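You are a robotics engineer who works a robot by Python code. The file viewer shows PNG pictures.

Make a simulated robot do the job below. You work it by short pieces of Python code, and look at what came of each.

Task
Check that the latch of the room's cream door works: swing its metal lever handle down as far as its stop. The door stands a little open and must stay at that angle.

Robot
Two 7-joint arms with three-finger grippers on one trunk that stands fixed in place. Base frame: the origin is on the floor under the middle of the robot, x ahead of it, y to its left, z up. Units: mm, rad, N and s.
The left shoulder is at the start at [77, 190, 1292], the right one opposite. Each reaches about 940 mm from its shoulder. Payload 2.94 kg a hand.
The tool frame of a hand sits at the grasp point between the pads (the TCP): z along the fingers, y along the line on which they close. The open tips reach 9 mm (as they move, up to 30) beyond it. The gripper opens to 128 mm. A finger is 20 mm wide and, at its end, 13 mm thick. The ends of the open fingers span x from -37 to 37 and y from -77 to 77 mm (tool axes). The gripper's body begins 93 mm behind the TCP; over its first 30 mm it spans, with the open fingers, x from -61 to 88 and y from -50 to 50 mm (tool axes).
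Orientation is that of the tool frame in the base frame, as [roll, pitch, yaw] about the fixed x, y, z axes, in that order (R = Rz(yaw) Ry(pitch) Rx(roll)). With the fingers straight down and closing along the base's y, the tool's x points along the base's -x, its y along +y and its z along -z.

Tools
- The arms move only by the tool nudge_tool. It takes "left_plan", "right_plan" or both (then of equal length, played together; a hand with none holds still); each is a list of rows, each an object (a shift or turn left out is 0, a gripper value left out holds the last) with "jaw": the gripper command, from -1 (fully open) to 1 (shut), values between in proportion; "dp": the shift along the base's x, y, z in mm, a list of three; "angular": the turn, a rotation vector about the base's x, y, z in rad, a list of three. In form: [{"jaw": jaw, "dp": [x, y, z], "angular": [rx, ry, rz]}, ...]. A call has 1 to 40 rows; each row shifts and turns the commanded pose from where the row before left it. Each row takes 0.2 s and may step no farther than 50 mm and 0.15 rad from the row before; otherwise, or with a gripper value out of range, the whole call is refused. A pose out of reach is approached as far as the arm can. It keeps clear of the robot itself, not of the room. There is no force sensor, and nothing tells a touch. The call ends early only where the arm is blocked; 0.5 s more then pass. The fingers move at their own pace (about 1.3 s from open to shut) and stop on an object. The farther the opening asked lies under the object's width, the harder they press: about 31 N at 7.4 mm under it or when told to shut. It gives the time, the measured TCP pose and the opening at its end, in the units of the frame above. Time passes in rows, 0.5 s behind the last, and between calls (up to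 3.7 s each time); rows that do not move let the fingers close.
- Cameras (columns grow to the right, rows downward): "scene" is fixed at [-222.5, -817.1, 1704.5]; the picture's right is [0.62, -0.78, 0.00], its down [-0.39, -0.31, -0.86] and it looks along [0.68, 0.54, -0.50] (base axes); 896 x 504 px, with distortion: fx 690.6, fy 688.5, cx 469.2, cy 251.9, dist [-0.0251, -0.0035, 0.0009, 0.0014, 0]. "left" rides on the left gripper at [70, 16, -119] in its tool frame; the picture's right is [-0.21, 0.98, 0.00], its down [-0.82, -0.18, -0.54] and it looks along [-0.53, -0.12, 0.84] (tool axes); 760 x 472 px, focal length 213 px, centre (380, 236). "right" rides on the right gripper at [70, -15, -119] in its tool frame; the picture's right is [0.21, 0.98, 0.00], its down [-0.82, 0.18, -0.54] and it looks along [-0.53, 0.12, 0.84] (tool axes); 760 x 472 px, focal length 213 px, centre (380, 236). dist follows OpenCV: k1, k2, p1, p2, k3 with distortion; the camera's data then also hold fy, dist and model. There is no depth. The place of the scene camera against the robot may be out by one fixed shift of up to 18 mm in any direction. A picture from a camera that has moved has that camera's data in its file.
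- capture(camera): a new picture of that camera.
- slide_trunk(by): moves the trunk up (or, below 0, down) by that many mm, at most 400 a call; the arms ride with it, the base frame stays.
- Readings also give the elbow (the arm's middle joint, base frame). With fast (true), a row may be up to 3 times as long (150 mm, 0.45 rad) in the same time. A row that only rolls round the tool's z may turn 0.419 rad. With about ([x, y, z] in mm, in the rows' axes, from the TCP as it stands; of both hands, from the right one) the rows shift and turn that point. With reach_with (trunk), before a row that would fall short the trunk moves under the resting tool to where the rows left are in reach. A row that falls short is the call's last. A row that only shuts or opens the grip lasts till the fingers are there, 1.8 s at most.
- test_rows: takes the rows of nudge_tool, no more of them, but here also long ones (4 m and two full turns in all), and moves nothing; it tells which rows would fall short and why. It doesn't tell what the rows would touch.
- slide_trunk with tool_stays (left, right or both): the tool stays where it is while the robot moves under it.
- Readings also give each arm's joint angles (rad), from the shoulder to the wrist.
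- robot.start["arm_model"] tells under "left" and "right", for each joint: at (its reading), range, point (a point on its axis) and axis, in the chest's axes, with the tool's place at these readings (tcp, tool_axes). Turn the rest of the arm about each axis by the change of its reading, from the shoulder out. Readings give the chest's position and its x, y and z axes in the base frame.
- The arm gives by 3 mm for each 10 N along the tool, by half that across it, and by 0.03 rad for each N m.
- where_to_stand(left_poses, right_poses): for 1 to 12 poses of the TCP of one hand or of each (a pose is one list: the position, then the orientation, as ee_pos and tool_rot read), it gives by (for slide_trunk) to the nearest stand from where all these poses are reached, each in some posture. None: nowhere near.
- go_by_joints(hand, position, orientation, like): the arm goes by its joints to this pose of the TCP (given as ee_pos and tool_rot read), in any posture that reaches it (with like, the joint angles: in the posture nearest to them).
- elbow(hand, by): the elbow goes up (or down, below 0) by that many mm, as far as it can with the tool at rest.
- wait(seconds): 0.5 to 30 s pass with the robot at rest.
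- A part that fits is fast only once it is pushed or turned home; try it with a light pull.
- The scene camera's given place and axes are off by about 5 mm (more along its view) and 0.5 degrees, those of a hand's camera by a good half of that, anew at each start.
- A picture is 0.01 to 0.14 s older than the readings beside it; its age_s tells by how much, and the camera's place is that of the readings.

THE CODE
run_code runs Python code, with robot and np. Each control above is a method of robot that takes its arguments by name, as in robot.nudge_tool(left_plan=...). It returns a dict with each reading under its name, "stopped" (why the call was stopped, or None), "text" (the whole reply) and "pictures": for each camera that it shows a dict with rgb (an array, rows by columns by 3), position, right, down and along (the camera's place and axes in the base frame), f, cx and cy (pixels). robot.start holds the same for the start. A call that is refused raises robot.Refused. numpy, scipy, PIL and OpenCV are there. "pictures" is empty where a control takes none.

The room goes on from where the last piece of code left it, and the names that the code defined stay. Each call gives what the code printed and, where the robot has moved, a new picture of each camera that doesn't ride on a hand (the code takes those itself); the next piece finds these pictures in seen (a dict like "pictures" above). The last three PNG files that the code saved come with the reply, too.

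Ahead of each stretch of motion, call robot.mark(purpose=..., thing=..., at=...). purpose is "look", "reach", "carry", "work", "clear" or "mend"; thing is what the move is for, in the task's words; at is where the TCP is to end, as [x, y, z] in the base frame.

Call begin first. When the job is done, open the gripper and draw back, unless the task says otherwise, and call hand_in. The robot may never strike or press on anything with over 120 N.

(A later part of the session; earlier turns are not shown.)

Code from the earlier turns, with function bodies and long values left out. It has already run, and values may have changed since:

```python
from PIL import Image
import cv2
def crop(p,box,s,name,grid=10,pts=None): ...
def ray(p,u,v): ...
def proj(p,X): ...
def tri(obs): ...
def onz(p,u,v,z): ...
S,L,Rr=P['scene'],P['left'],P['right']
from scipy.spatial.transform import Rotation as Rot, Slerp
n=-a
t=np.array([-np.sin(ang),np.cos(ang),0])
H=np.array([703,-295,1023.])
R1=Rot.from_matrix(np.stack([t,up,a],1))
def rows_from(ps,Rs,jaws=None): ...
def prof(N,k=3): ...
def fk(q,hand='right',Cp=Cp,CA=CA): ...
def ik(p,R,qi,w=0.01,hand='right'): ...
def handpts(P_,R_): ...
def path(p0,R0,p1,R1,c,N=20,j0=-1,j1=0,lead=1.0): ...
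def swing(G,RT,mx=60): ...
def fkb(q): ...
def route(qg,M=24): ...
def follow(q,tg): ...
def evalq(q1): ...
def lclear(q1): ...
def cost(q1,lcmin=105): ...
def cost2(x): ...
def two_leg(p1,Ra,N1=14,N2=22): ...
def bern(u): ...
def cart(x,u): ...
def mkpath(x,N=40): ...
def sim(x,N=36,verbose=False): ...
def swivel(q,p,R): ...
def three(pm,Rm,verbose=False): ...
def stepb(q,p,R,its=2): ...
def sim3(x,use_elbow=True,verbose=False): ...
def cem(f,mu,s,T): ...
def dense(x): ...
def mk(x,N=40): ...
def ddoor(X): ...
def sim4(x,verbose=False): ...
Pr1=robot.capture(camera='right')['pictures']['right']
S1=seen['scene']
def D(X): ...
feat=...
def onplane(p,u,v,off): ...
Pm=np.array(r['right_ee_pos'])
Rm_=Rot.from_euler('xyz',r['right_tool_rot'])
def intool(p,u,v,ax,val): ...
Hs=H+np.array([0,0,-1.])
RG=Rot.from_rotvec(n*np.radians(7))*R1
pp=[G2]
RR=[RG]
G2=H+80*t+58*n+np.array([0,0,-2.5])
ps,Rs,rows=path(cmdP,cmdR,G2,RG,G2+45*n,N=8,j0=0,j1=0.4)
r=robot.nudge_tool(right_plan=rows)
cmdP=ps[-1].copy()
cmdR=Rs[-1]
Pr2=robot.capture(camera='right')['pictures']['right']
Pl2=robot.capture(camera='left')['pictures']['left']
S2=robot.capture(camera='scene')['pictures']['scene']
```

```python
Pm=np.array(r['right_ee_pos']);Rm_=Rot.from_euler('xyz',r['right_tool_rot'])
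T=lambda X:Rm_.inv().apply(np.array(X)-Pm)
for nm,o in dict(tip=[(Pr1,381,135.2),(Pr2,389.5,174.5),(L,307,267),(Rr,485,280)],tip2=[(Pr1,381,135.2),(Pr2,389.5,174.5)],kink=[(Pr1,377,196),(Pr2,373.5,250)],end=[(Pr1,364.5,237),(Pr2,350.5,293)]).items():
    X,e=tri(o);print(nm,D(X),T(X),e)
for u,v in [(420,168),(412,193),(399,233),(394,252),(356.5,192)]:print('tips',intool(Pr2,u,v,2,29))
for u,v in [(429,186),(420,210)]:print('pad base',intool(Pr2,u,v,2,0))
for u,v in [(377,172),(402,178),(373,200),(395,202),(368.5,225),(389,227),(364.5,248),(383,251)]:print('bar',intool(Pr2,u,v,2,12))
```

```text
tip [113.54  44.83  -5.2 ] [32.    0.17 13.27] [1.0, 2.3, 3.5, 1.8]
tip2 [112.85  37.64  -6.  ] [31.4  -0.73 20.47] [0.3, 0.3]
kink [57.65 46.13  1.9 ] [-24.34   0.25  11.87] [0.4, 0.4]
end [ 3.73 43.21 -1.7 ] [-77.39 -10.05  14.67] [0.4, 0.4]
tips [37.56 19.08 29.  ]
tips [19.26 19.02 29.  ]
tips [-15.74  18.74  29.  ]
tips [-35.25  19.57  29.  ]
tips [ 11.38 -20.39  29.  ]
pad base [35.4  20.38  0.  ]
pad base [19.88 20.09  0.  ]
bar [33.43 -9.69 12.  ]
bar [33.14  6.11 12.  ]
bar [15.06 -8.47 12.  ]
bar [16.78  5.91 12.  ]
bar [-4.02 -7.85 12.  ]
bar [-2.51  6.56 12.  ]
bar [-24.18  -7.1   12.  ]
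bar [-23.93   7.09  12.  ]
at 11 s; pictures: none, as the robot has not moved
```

```python
Hs=H+np.array([0,0,-1.5])
Hc=Hs-0.7*(Pm-cmdP)
G0=cmdP.copy();RG0=cmdR
def pose(th):
    Q=Rot.from_rotvec(n*np.radians(th));return Hc+Q.apply(G0-Hc),Q*RG0
log=[]
def report(r,th):
    p=np.array(r['right_ee_pos']);R=Rot.from_euler('xyz',r['right_tool_rot'])
    pc,Rc=pose(th);d=Rc.inv().apply(p-pc);dr=(Rc.inv()*R).as_rotvec()
    v=p-Hs;ap=np.degrees(np.arctan2(-v[2],v@t))
    ar=np.degrees((R*RG0.inv()).as_rotvec()@n)
    log.append((th,d,dr,ap,ar,r['right_opening']))
    print(f"cmd {th:.1f} pos-angle {ap:.2f} roll {ar:.2f} dev(tool) {d} rot(deg) {np.degrees(dr)} open {r['right_opening']} stopped {r['stopped']}")
def go(th0,th1,N,k=2):
    s=prof(N,k);PR=[pose(th0+(th1-th0)*u) for u in s]
    r=robot.nudge_tool(right_plan=rows_from([x[0] for x in PR],[x[1] for x in PR]));report(r,th1);return r
report(r,0)
robot.mark(purpose='reach',thing='metal lever handle of the cream door',at=[float(x) for x in G0])
r=robot.nudge_tool(right_plan=[{'jaw':1.0}]);report(r,0)
Pg=robot.capture(camera='right')['pictures']['right'];Sg=robot.capture(camera='scene')['pictures']['scene']
if 6<r['right_opening']<20:
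    robot.mark(purpose='work',thing='metal lever handle of the cream door',at=[float(x) for x in pose(20)[0]])
    r=go(0,20,7)
Pr3=robot.capture(camera='right')['pictures']['right'];S3=robot.capture(camera='scene')['pictures']['scene']
crop(Pg,(310,130,470,320),5,'a.png');crop(Pr3,(310,130,470,320),5,'b.png');crop(S3,(460,245,615,350),8,'c.png')
```

```text
cmd 0.0 pos-angle -0.07 roll 0.16 dev(tool) [ 1.59  1.3  -0.04] rot(deg) [-0.12  0.11 -0.16] open 38.4 stopped None
cmd 0.0 pos-angle -0.00 roll 0.79 dev(tool) [1.48 1.19 0.02] rot(deg) [-0.1  -0.01 -0.79] open 15.6 stopped None
cmd 20.0 pos-angle 19.87 roll 19.81 dev(tool) [1.25 1.72 1.51] rot(deg) [-0.3   0.04  0.19] open 15.6 stopped None
at 13 s; pictures: scene, a.png, b.png, c.png
```

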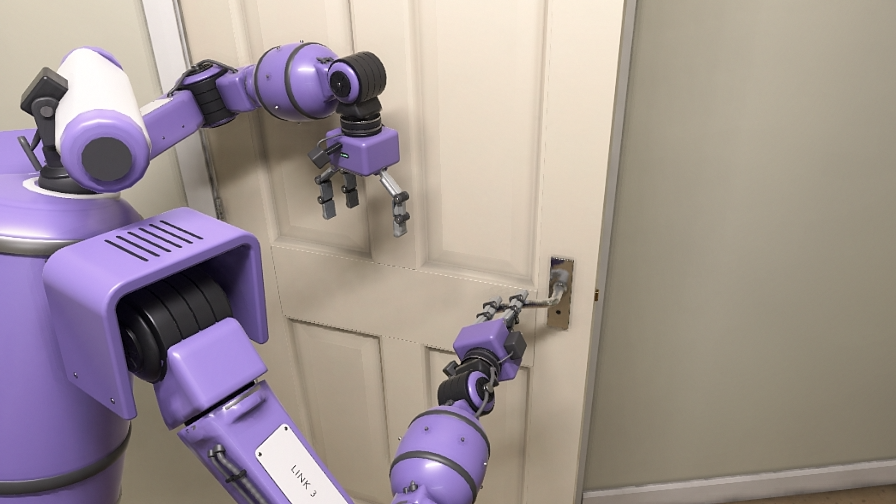

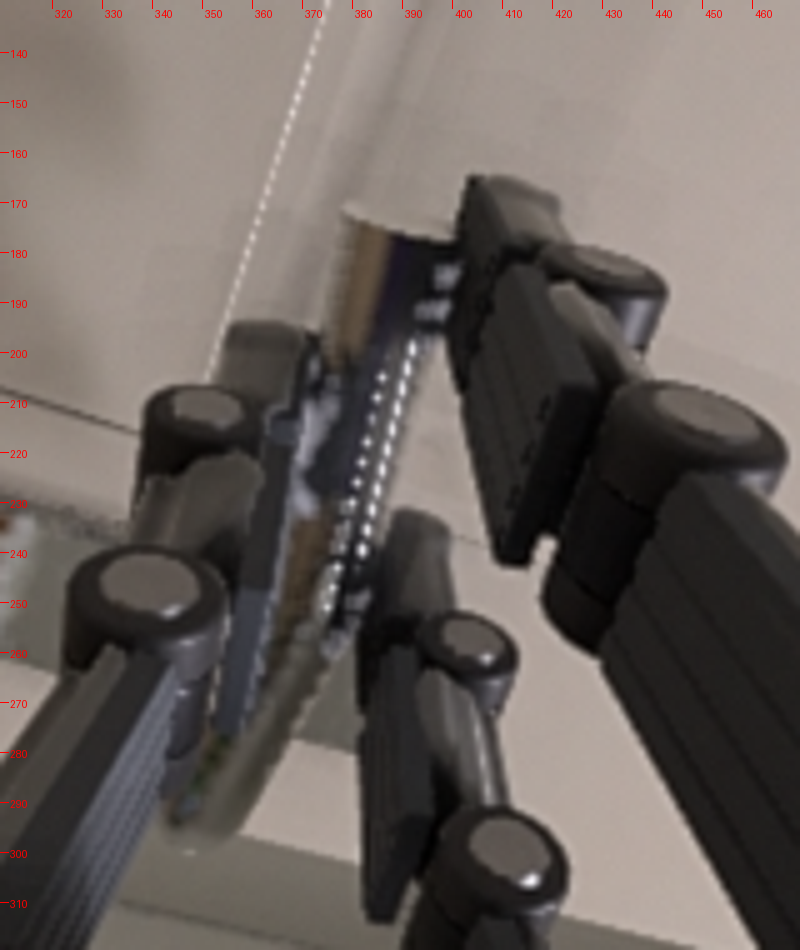

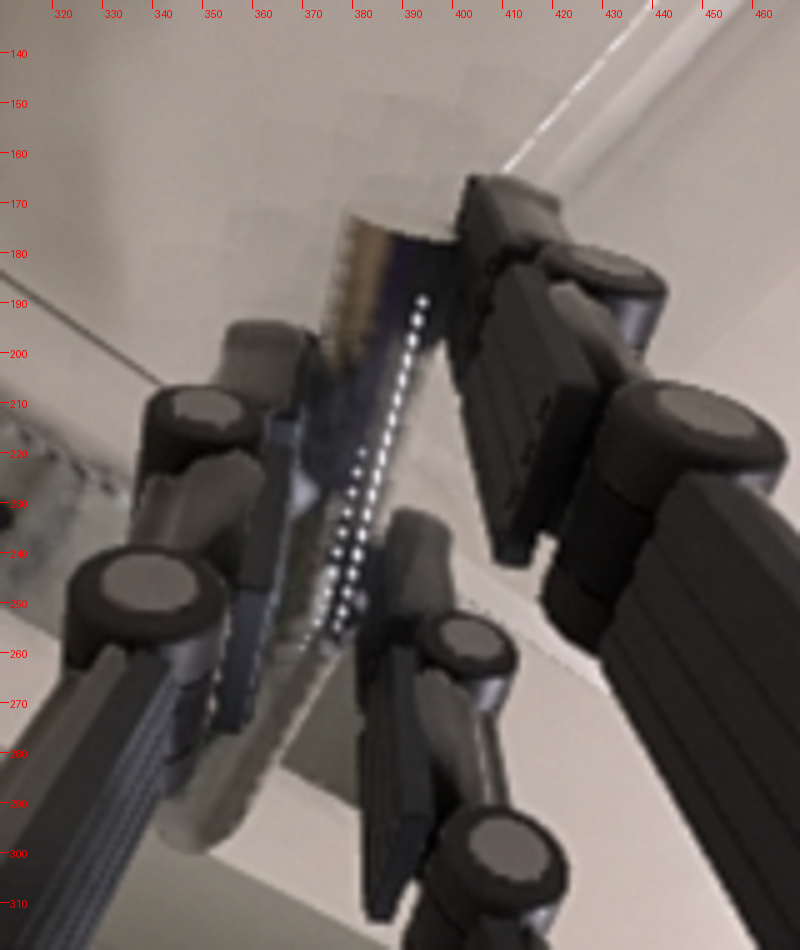

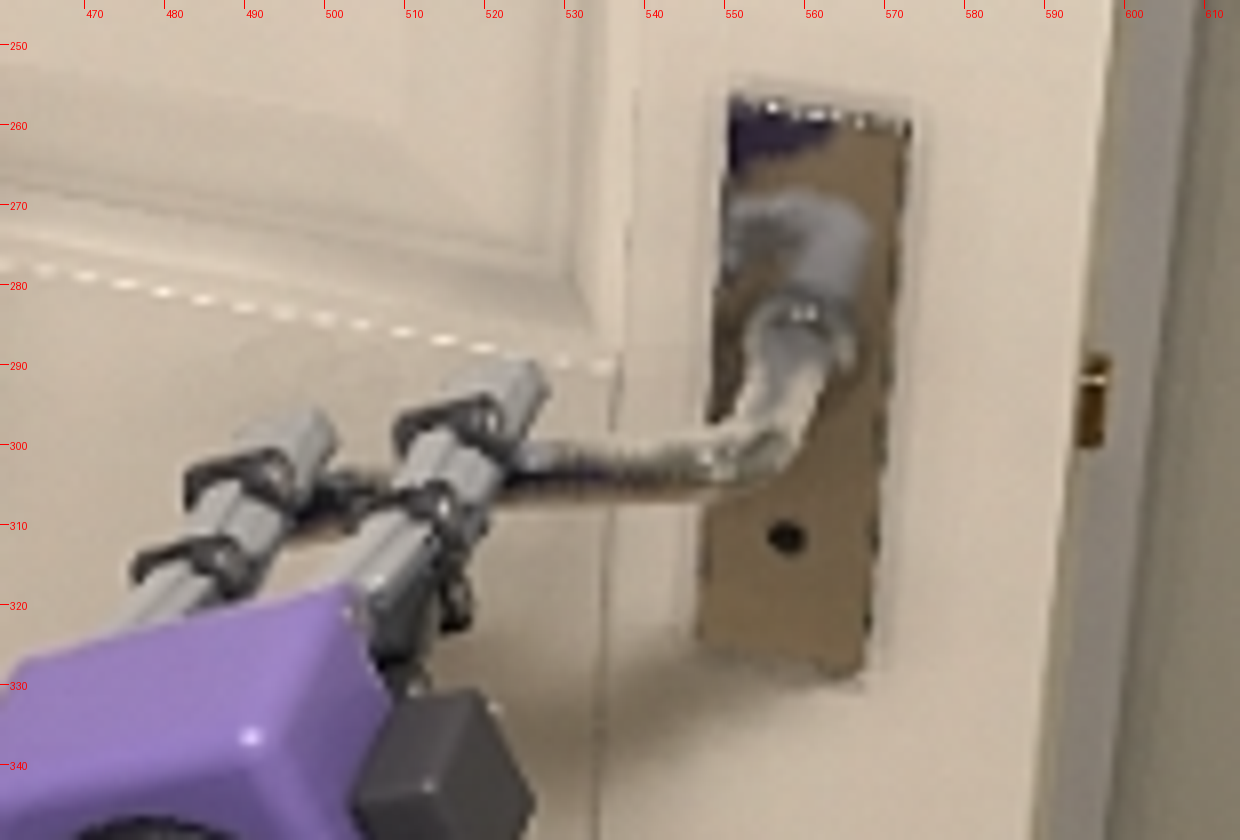

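```python
def bolt(p):
    im=p['rgb'].astype(float)
    return im[294:299,590:605,2].mean(0)
for p in (S,S2,Sg,S3):print(bolt(p).round())
def doorshift(p,q,box=(575,60,640,250)):
    A=cv2.cvtColor(p['rgb'],cv2.COLOR_RGB2GRAY).astype(np.float32)[box[1]:box[3],box[0]:box[2]]
    B=cv2.cvtColor(q['rgb'],cv2.COLOR_RGB2GRAY).astype(np.float32)[box[1]:box[3],box[0]:box[2]]
    w=np.eye(2,3,dtype=np.float32);cc,w=cv2.findTransformECC(A,B,w,cv2.MOTION_TRANSLATION);return w[:,2],cc
print(doorshift(S2,S3,(550,303,575,335)))
print(proj(S,[H,H+10*n]))
```

```text
[134. 134. 135. 135.  85.  29.  16.  22.  27.  21.  31.  82. 119. 113.  87.]
[170. 170. 172. 172.  89.  28.  16.  22.  27.  23.  32.  80. 119. 114.  87.]
[169. 169. 172. 171.  90.  28.  17.  23.  27.  22.  32.  80. 119. 114.  87.]
[169. 169. 172. 171.  93.  30.  14.  29. 102. 122. 122. 123. 124. 116.  85.]
(array([-0.21,  0.2 ], dtype=float32), 0.9653112033964117)
[[562.1  286.52]
 [560.93 289.39]]
at 13 s; pictures: none, as the robot has not moved
```

```python
robot.mark(purpose='work',thing='metal lever handle of the cream door',at=[float(x) for x in pose(42)[0]])
r=go(20,34,5);th=34
def lag():
    c,d,dr,ap,ar,o=log[-1];return c-ap,c-ar,o
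Sx=robot.capture(camera='scene')['pictures']['scene'];print(bolt(Sx).round())
while th<49:
    l=lag()
    if l[0]>1.2 or l[1]>1.5 or l[2]>16.6 or r['stopped']:break
    r=go(th,th+3,1);th+=3
    Sx=robot.capture(camera='scene')['pictures']['scene'];print(bolt(Sx).round())
Pr4=robot.capture(camera='right')['pictures']['right'];S4=Sx
crop(Pr4,(310,130,470,320),5,'b.png');crop(S4,(460,245,615,350),8,'c.png')
```

```text
cmd 34.0 pos-angle 33.57 roll 33.74 dev(tool) [0.47 2.23 1.72] rot(deg) [-0.02  0.04  0.26] open 15.6 stopped None
[169. 169. 171. 171. 105.  68.  96. 115. 118. 119. 120. 121. 122. 115.  85.]
cmd 37.0 pos-angle 36.97 roll 36.60 dev(tool) [1.88 1.86 0.7 ] rot(deg) [-0.27  0.12  0.4 ] open 15.6 stopped None
[168. 169. 171. 169. 113. 100. 110. 115. 117. 119. 120. 120. 123. 116.  85.]
cmd 40.0 pos-angle 38.80 roll 39.52 dev(tool) [0.81 3.44 1.59] rot(deg) [-0.04 -0.    0.48] open 15.6 stopped None
[169. 169. 172. 168. 115. 112. 113. 114. 118. 119. 120. 121. 122. 115.  85.]
cmd 43.0 pos-angle 41.54 roll 41.30 dev(tool) [0.69 3.82 2.38] rot(deg) [-0.53  0.06  1.7 ] open 15.6 stopped None
[168. 168. 171. 169. 117. 112. 114. 115. 118. 120. 120. 121. 123. 116.  86.]
at 17 s; pictures: scene, b.png, c.png
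```

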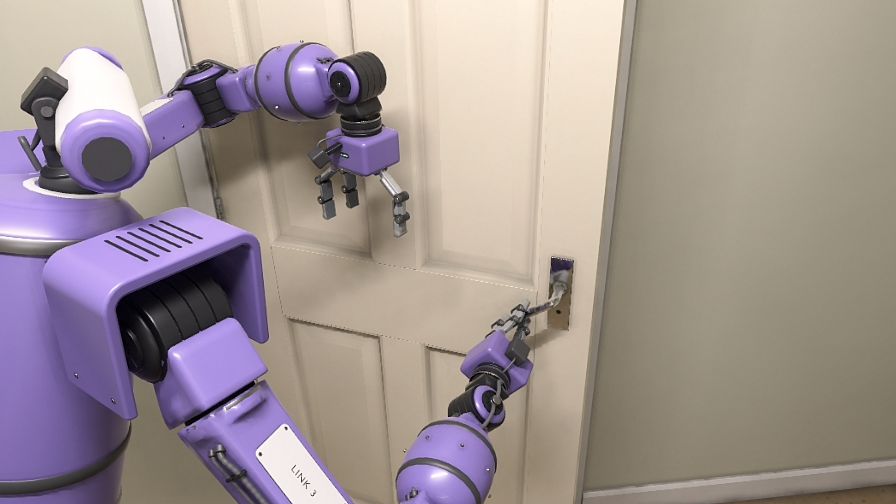

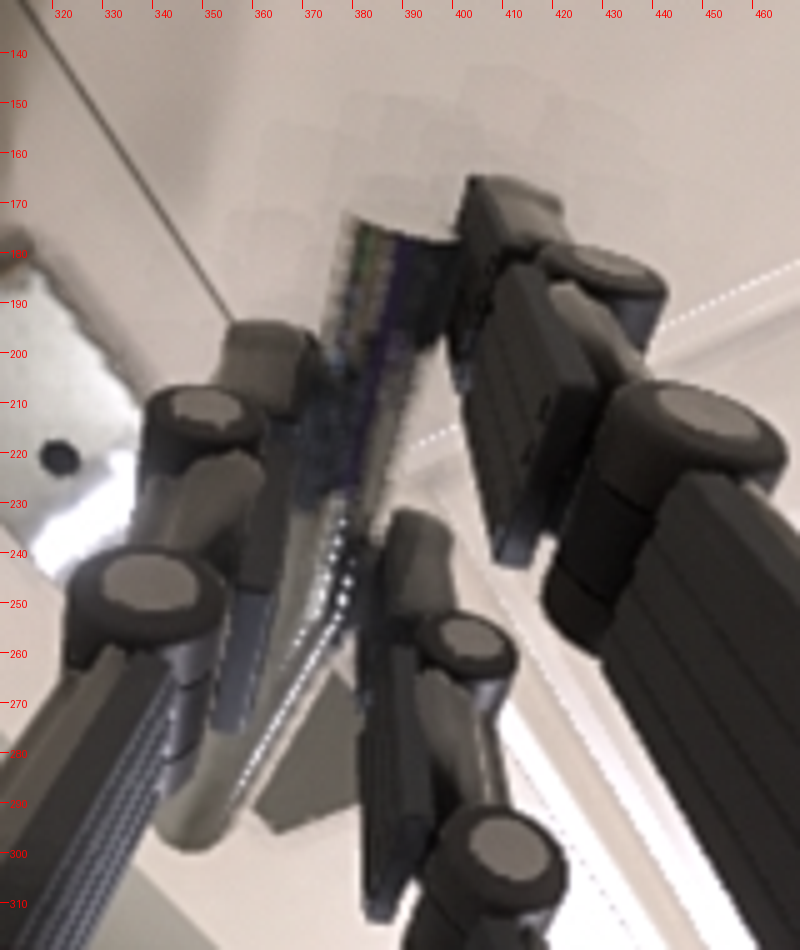

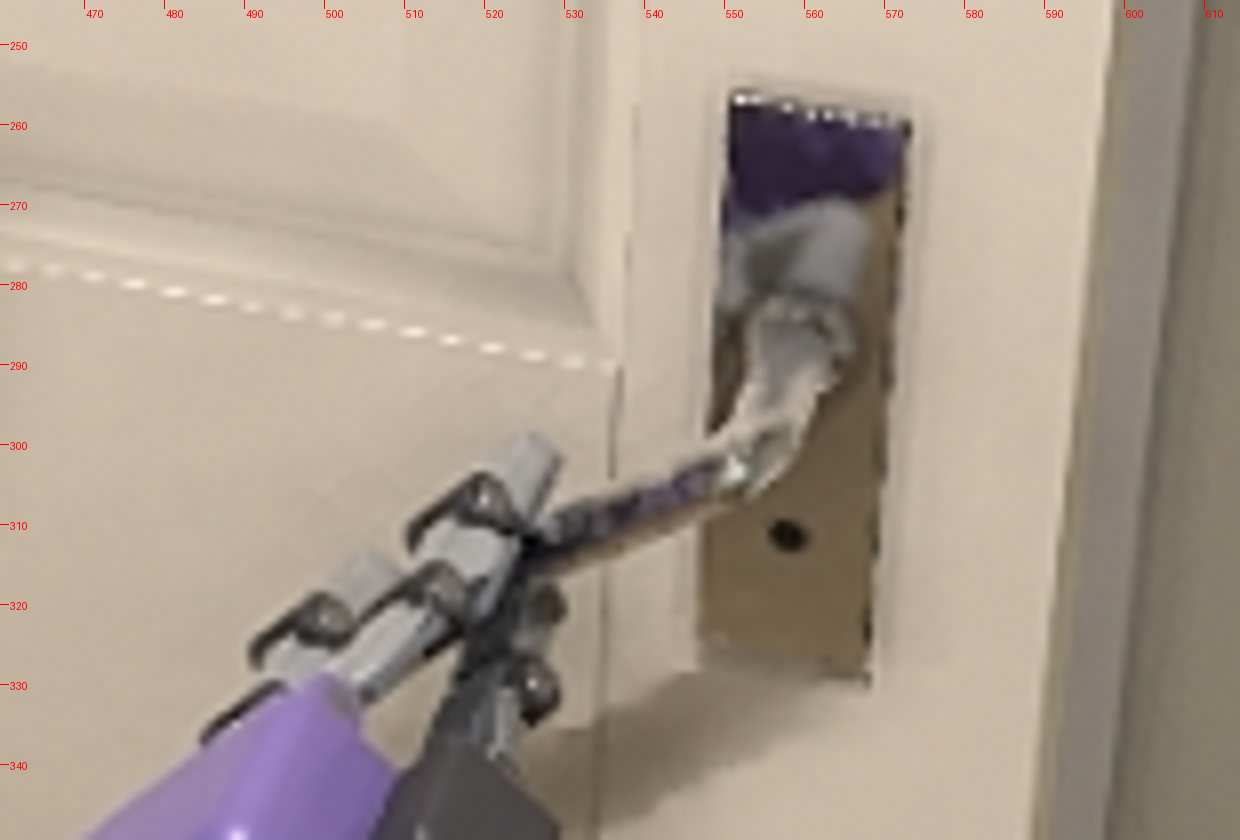

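```python
robot.mark(purpose='work',thing='metal lever handle of the cream door',at=[float(x) for x in pose(44.5)[0]])
r=go(th,th+1.5,1);th+=1.5
Pr5=robot.capture(camera='right')['pictures']['right'];S5=robot.capture(camera='scene')['pictures']['scene']
crop(Pr5,(310,130,470,320),5,'b.png');crop(S5,(460,245,615,350),8,'c.png')
def ecc(p,q,box):
    A=cv2.cvtColor(p['rgb'],cv2.COLOR_RGB2GRAY).astype(np.float32)[box[1]:box[3],box[0]:box[2]]
    B=cv2.cvtColor(q['rgb'],cv2.COLOR_RGB2GRAY).astype(np.float32)[box[1]:box[3],box[0]:box[2]]
    w=np.eye(2,3,dtype=np.float32);cc,w=cv2.findTransformECC(A,B,w,cv2.MOTION_EUCLIDEAN);return np.degrees(np.arcsin(w[1,0])),w[:,2],cc
print(ecc(Pr4,Pr5,(0,0,340,200)),ecc(Pr4,Pr5,(470,0,760,200)))
print(doorshift(S2,S5,(552,305,566,319)))
```

```text
cmd 44.5 pos-angle 41.58 roll 41.70 dev(tool) [0.25 5.87 2.34] rot(deg) [-0.67 -0.02  2.8 ] open 15.6 stopped None
(np.float32(-0.0007215373), array([-0.2 , -0.48], dtype=float32), 0.9803407077685621) (np.float32(0.20010437), array([-0.87,  0.72], dtype=float32), 0.9798277216337671)
(array([ 0.16, -0.27], dtype=float32), 0.8214724775909866)
at 17 s; pictures: scene, b.png, c.png
```

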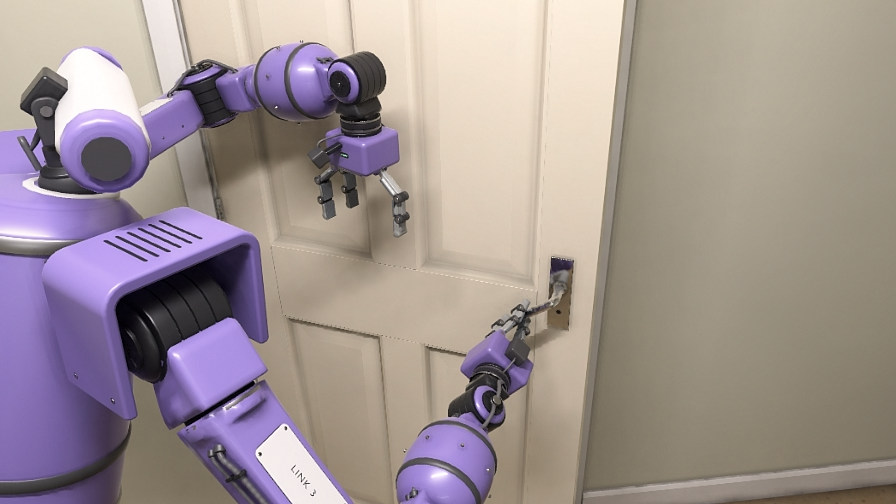

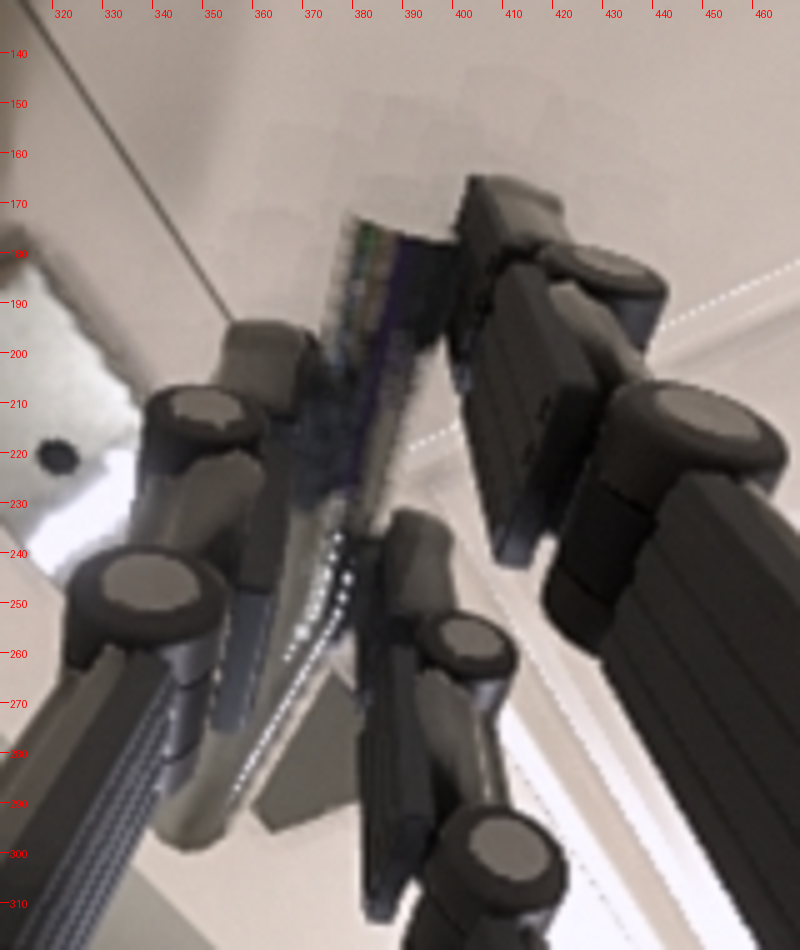

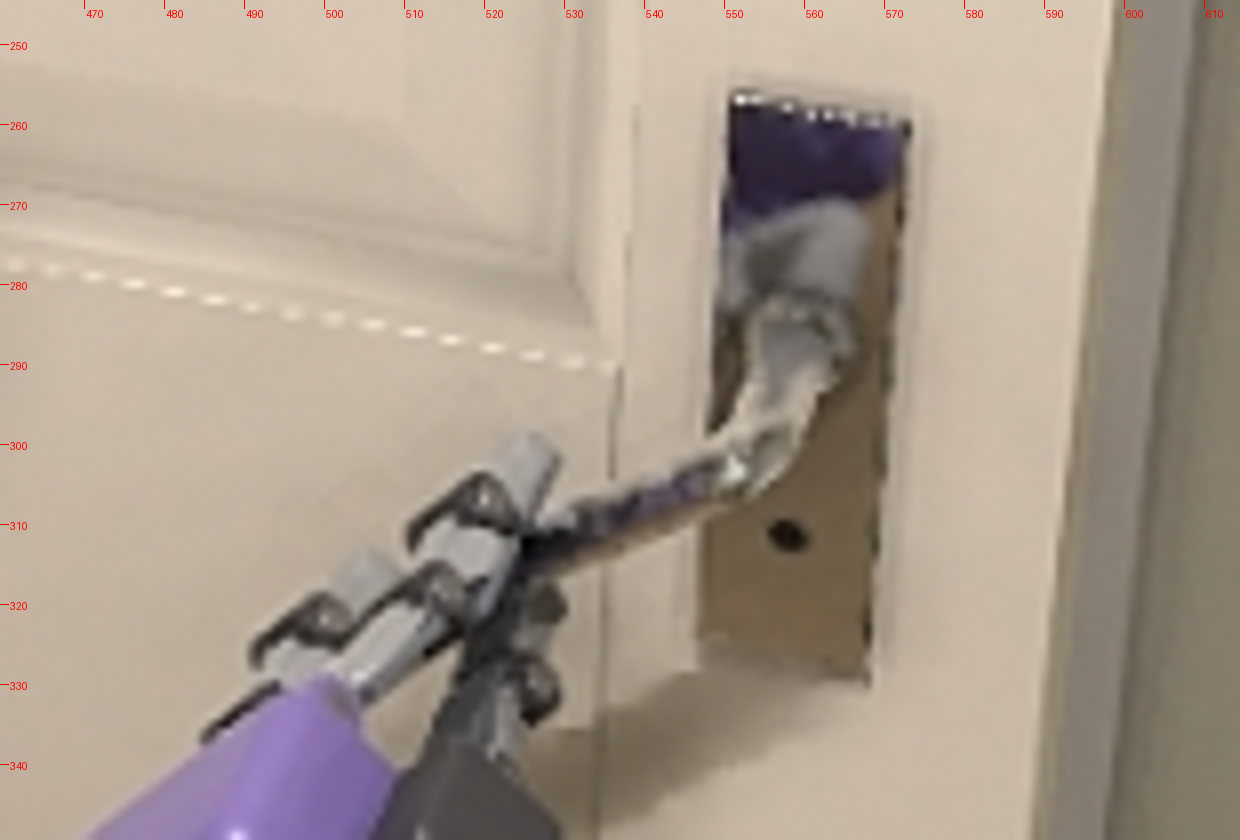

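```python
robot.mark(purpose='clear',thing='metal lever handle of the cream door',at=[float(x) for x in pose(40)[0]])
PR=[pose(x) for x in (44.5,42,40.5,40,40)]
r=robot.nudge_tool(right_plan=rows_from([x[0] for x in PR],[x[1] for x in PR],[1,1,.5,.5,.5]));th=40;report(r,th)
Pr6=robot.capture(camera='right')['pictures']['right'];S6=robot.capture(camera='scene')['pictures']['scene']
crop(Pr6,(310,130,470,320),5,'b.png');crop(S6,(460,245,615,350),8,'c.png');print(bolt(S6).round())
```

```text
cmd 40.0 pos-angle 39.19 roll 39.81 dev(tool) [-0.89  2.64  1.7 ] rot(deg) [-0.3   0.07  0.19] open 32.4 stopped None
[169. 169. 171. 171. 111.  84. 106. 115. 118. 120. 120. 120. 123. 115.  85.]
at 18 s; pictures: scene, b.png, c.png
```

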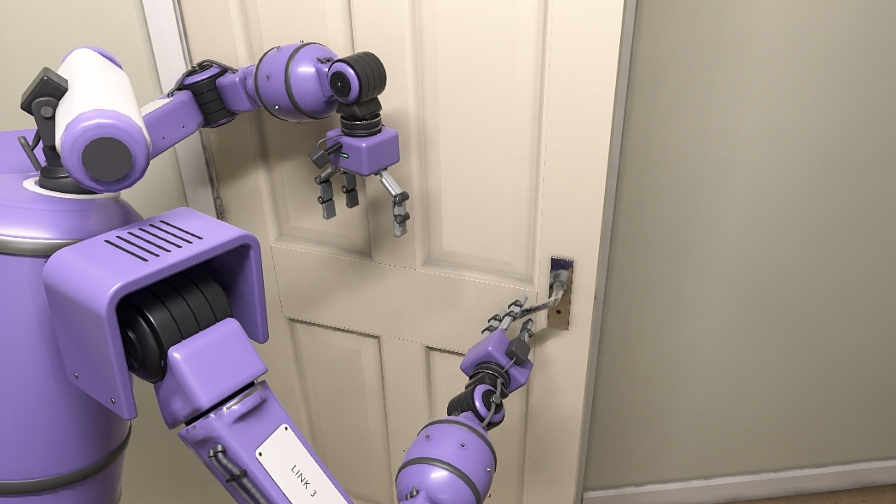

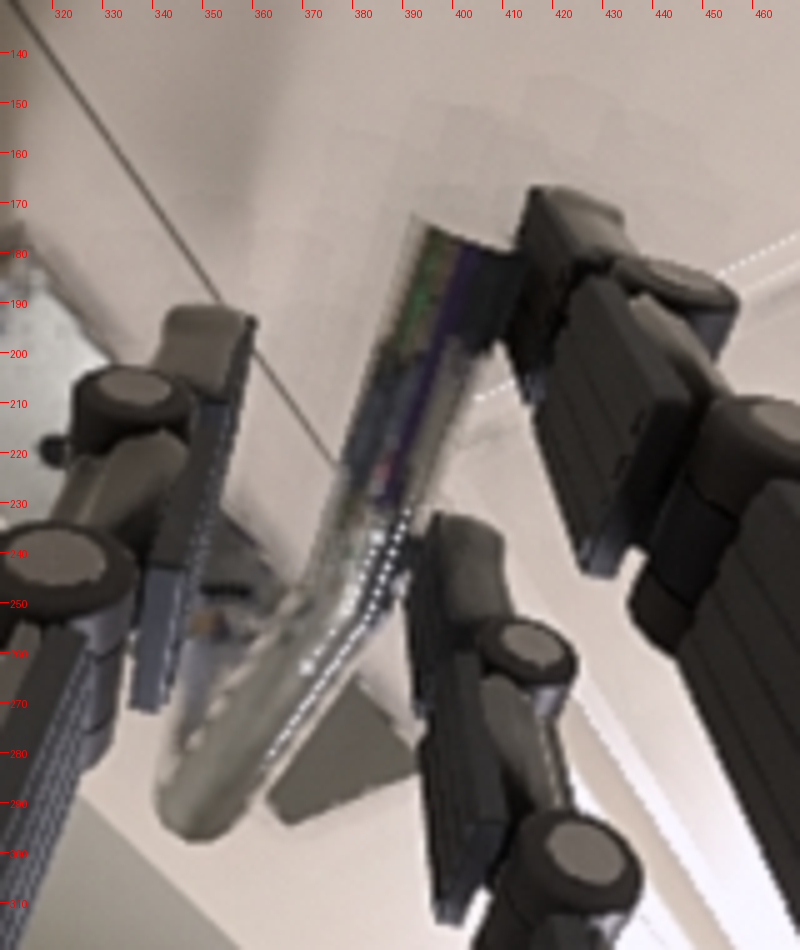

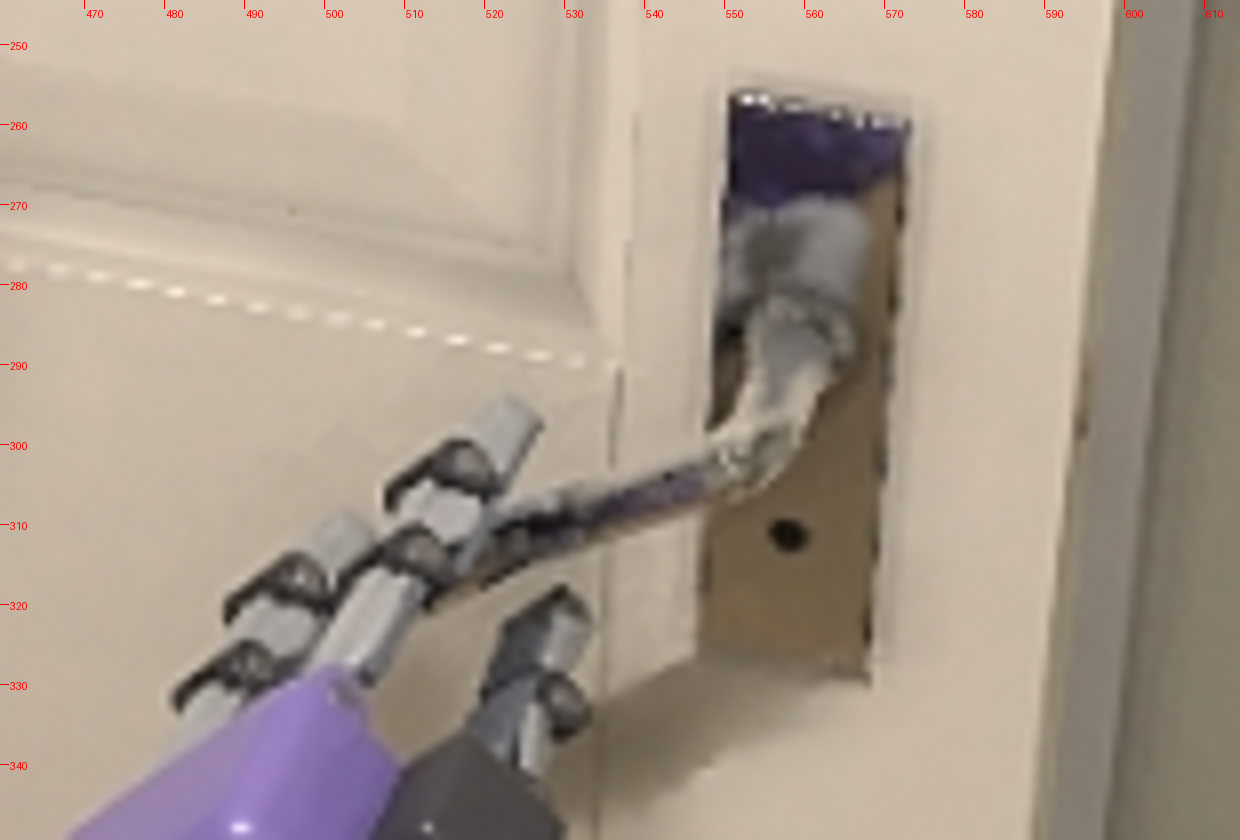

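```python
s=prof(11,2);PR=[pose(40*(1-u)) for u in s]
ps=[x[0] for x in PR];Rs=[x[1] for x in PR];jw=[.5]*10+[.35,.2]
ps.append(ps[-1]);Rs.append(Rs[-1]);jw.append(0)
end=G0+130*n
for u in prof(8)[1:]:
    ps.append(G0+(end-G0)*u);Rs.append(RG0);jw.append(max(-1,-2*u))
rows=rows_from(ps,Rs,jw)
tt=robot.test_rows(right_plan=rows)['text'];print(tt)
if 'every row' in tt:
    robot.mark(purpose='clear',thing='metal lever handle of the cream door',at=[float(x) for x in end])
    r=robot.nudge_tool(right_plan=rows);print(r['text'])
S7=robot.capture(camera='scene')['pictures']['scene'];Pl7=robot.capture(camera='left')['pictures']['left'];Pr7=robot.capture(camera='right')['pictures']['right']
crop(S7,(460,245,615,350),8,'c.png');crop(Pl7,(240,245,330,355),10,'b.png');Image.fromarray(Pr7['rgb']).resize((1520,944),Image.LANCZOS).save('a.png')
print(bolt(S1).round(),bolt(S7).round(),sep='\n')
print(doorshift(S1,S7,(545,252,606,335)))
```

```text
every row is in reach
time_s: 22.5
left_ee_pos: [487.3, -49.6, 1175.5]
left_tool_rot: [-3.14, -0.001, -3.138]
left_opening: 128.1
left_joint angles: [1.923, 0.738, -1.077, 1.78, 1.731, -1.775, 1.492]
left_elbow: [428.8, 277.9, 1340.9]
right_ee_pos: [499.9, -283.7, 1021.3]
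right_tool_rot: [1.569, 0.124, 1.912]
right_opening: 127.8
right_joint angles: [-0.119, 0.801, 0.058, 2.18, 0.187, -0.021, 2.004]
right_elbow: [-46.8, -461.3, 1039.4]
right joints allow a turn about the tool's z of: [2.443, -6.283]
trunk travel left (down, up): [-483.0, 64.0]
chest position: [29.6, 0.8, 1279.8]
chest axes: [[0.9407, 0.0, -0.3391], [0.0, 1.0, 0.0], [0.3391, 0.0, 0.9407]]
[169. 170. 172. 171.  89.  27.  16.  23.  27.  22.  33.  81. 119. 115.  88.]
[169. 170. 172. 172.  98.  28.  15.  23.  27.  28.  32.  78. 121. 114.  88.]
(array([ 0.12, -0.27], dtype=float32), 0.9856381167778352)
at 22 s; pictures: scene, c.png, b.png, a.png
```

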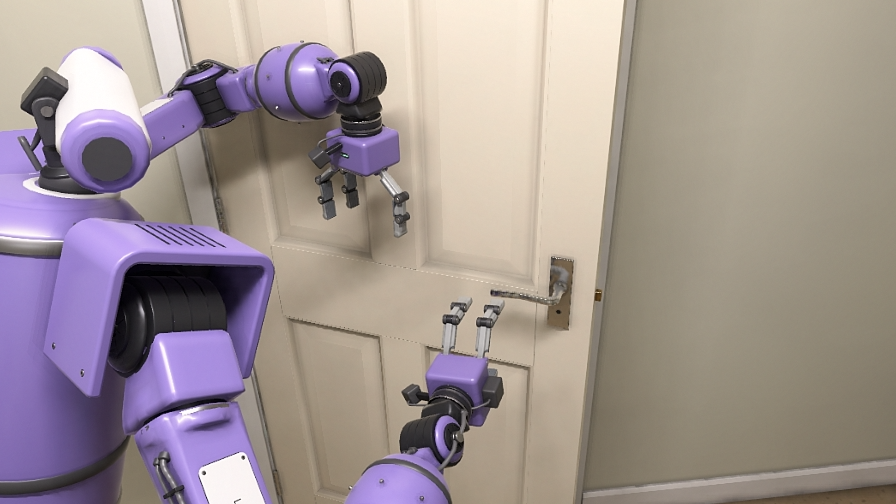

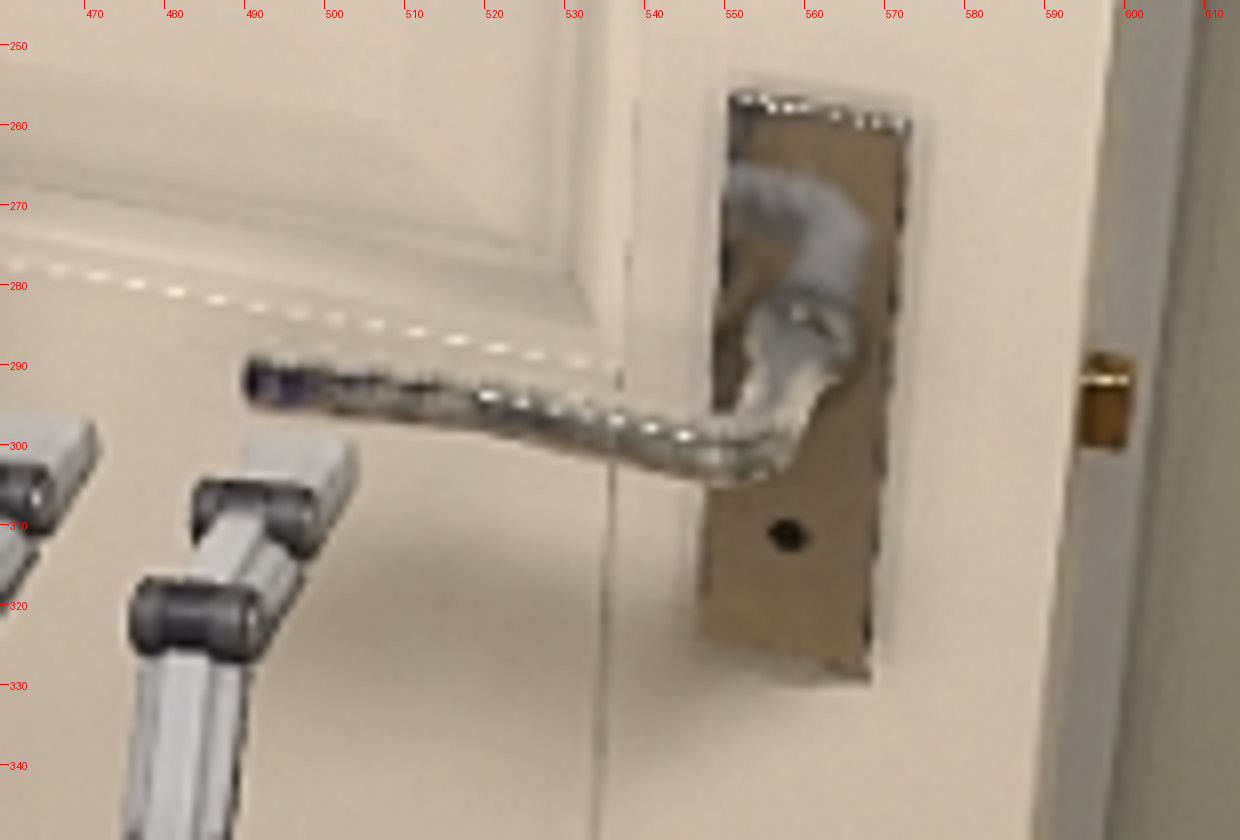

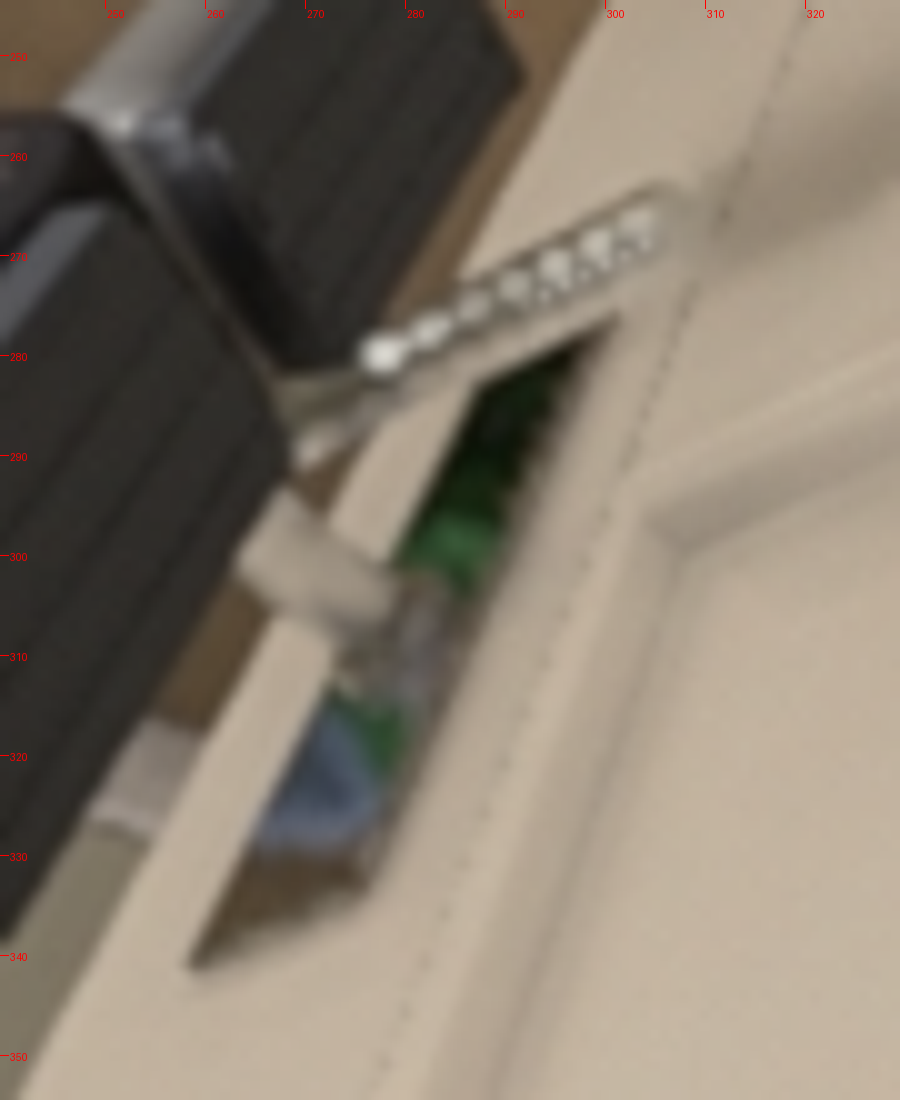

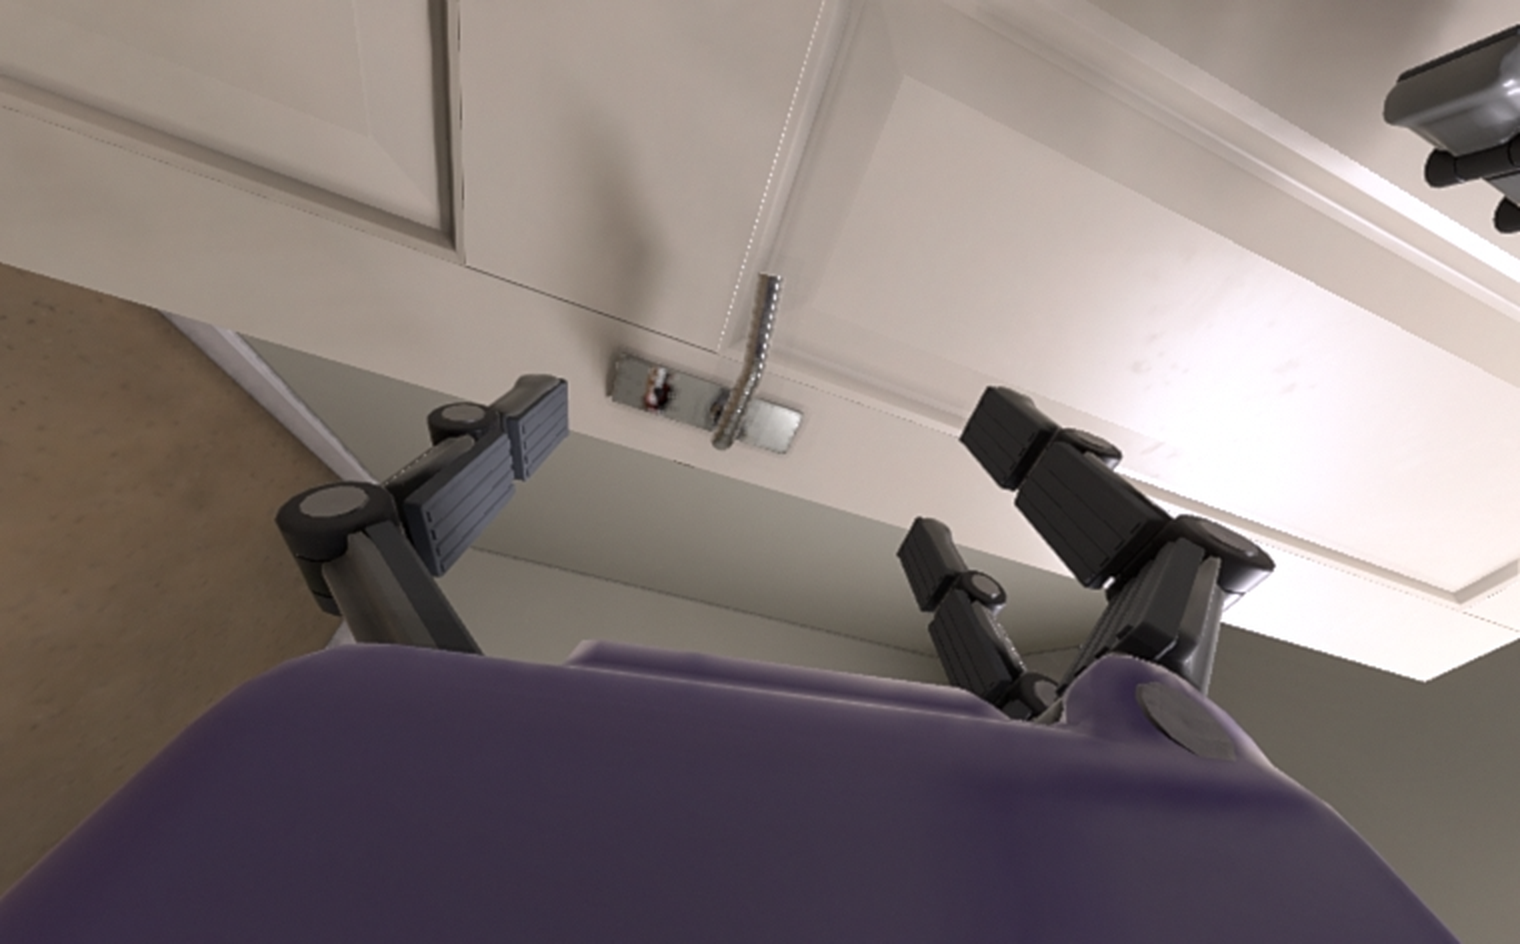

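Request:
hand_in()

```text
Handed in.
```

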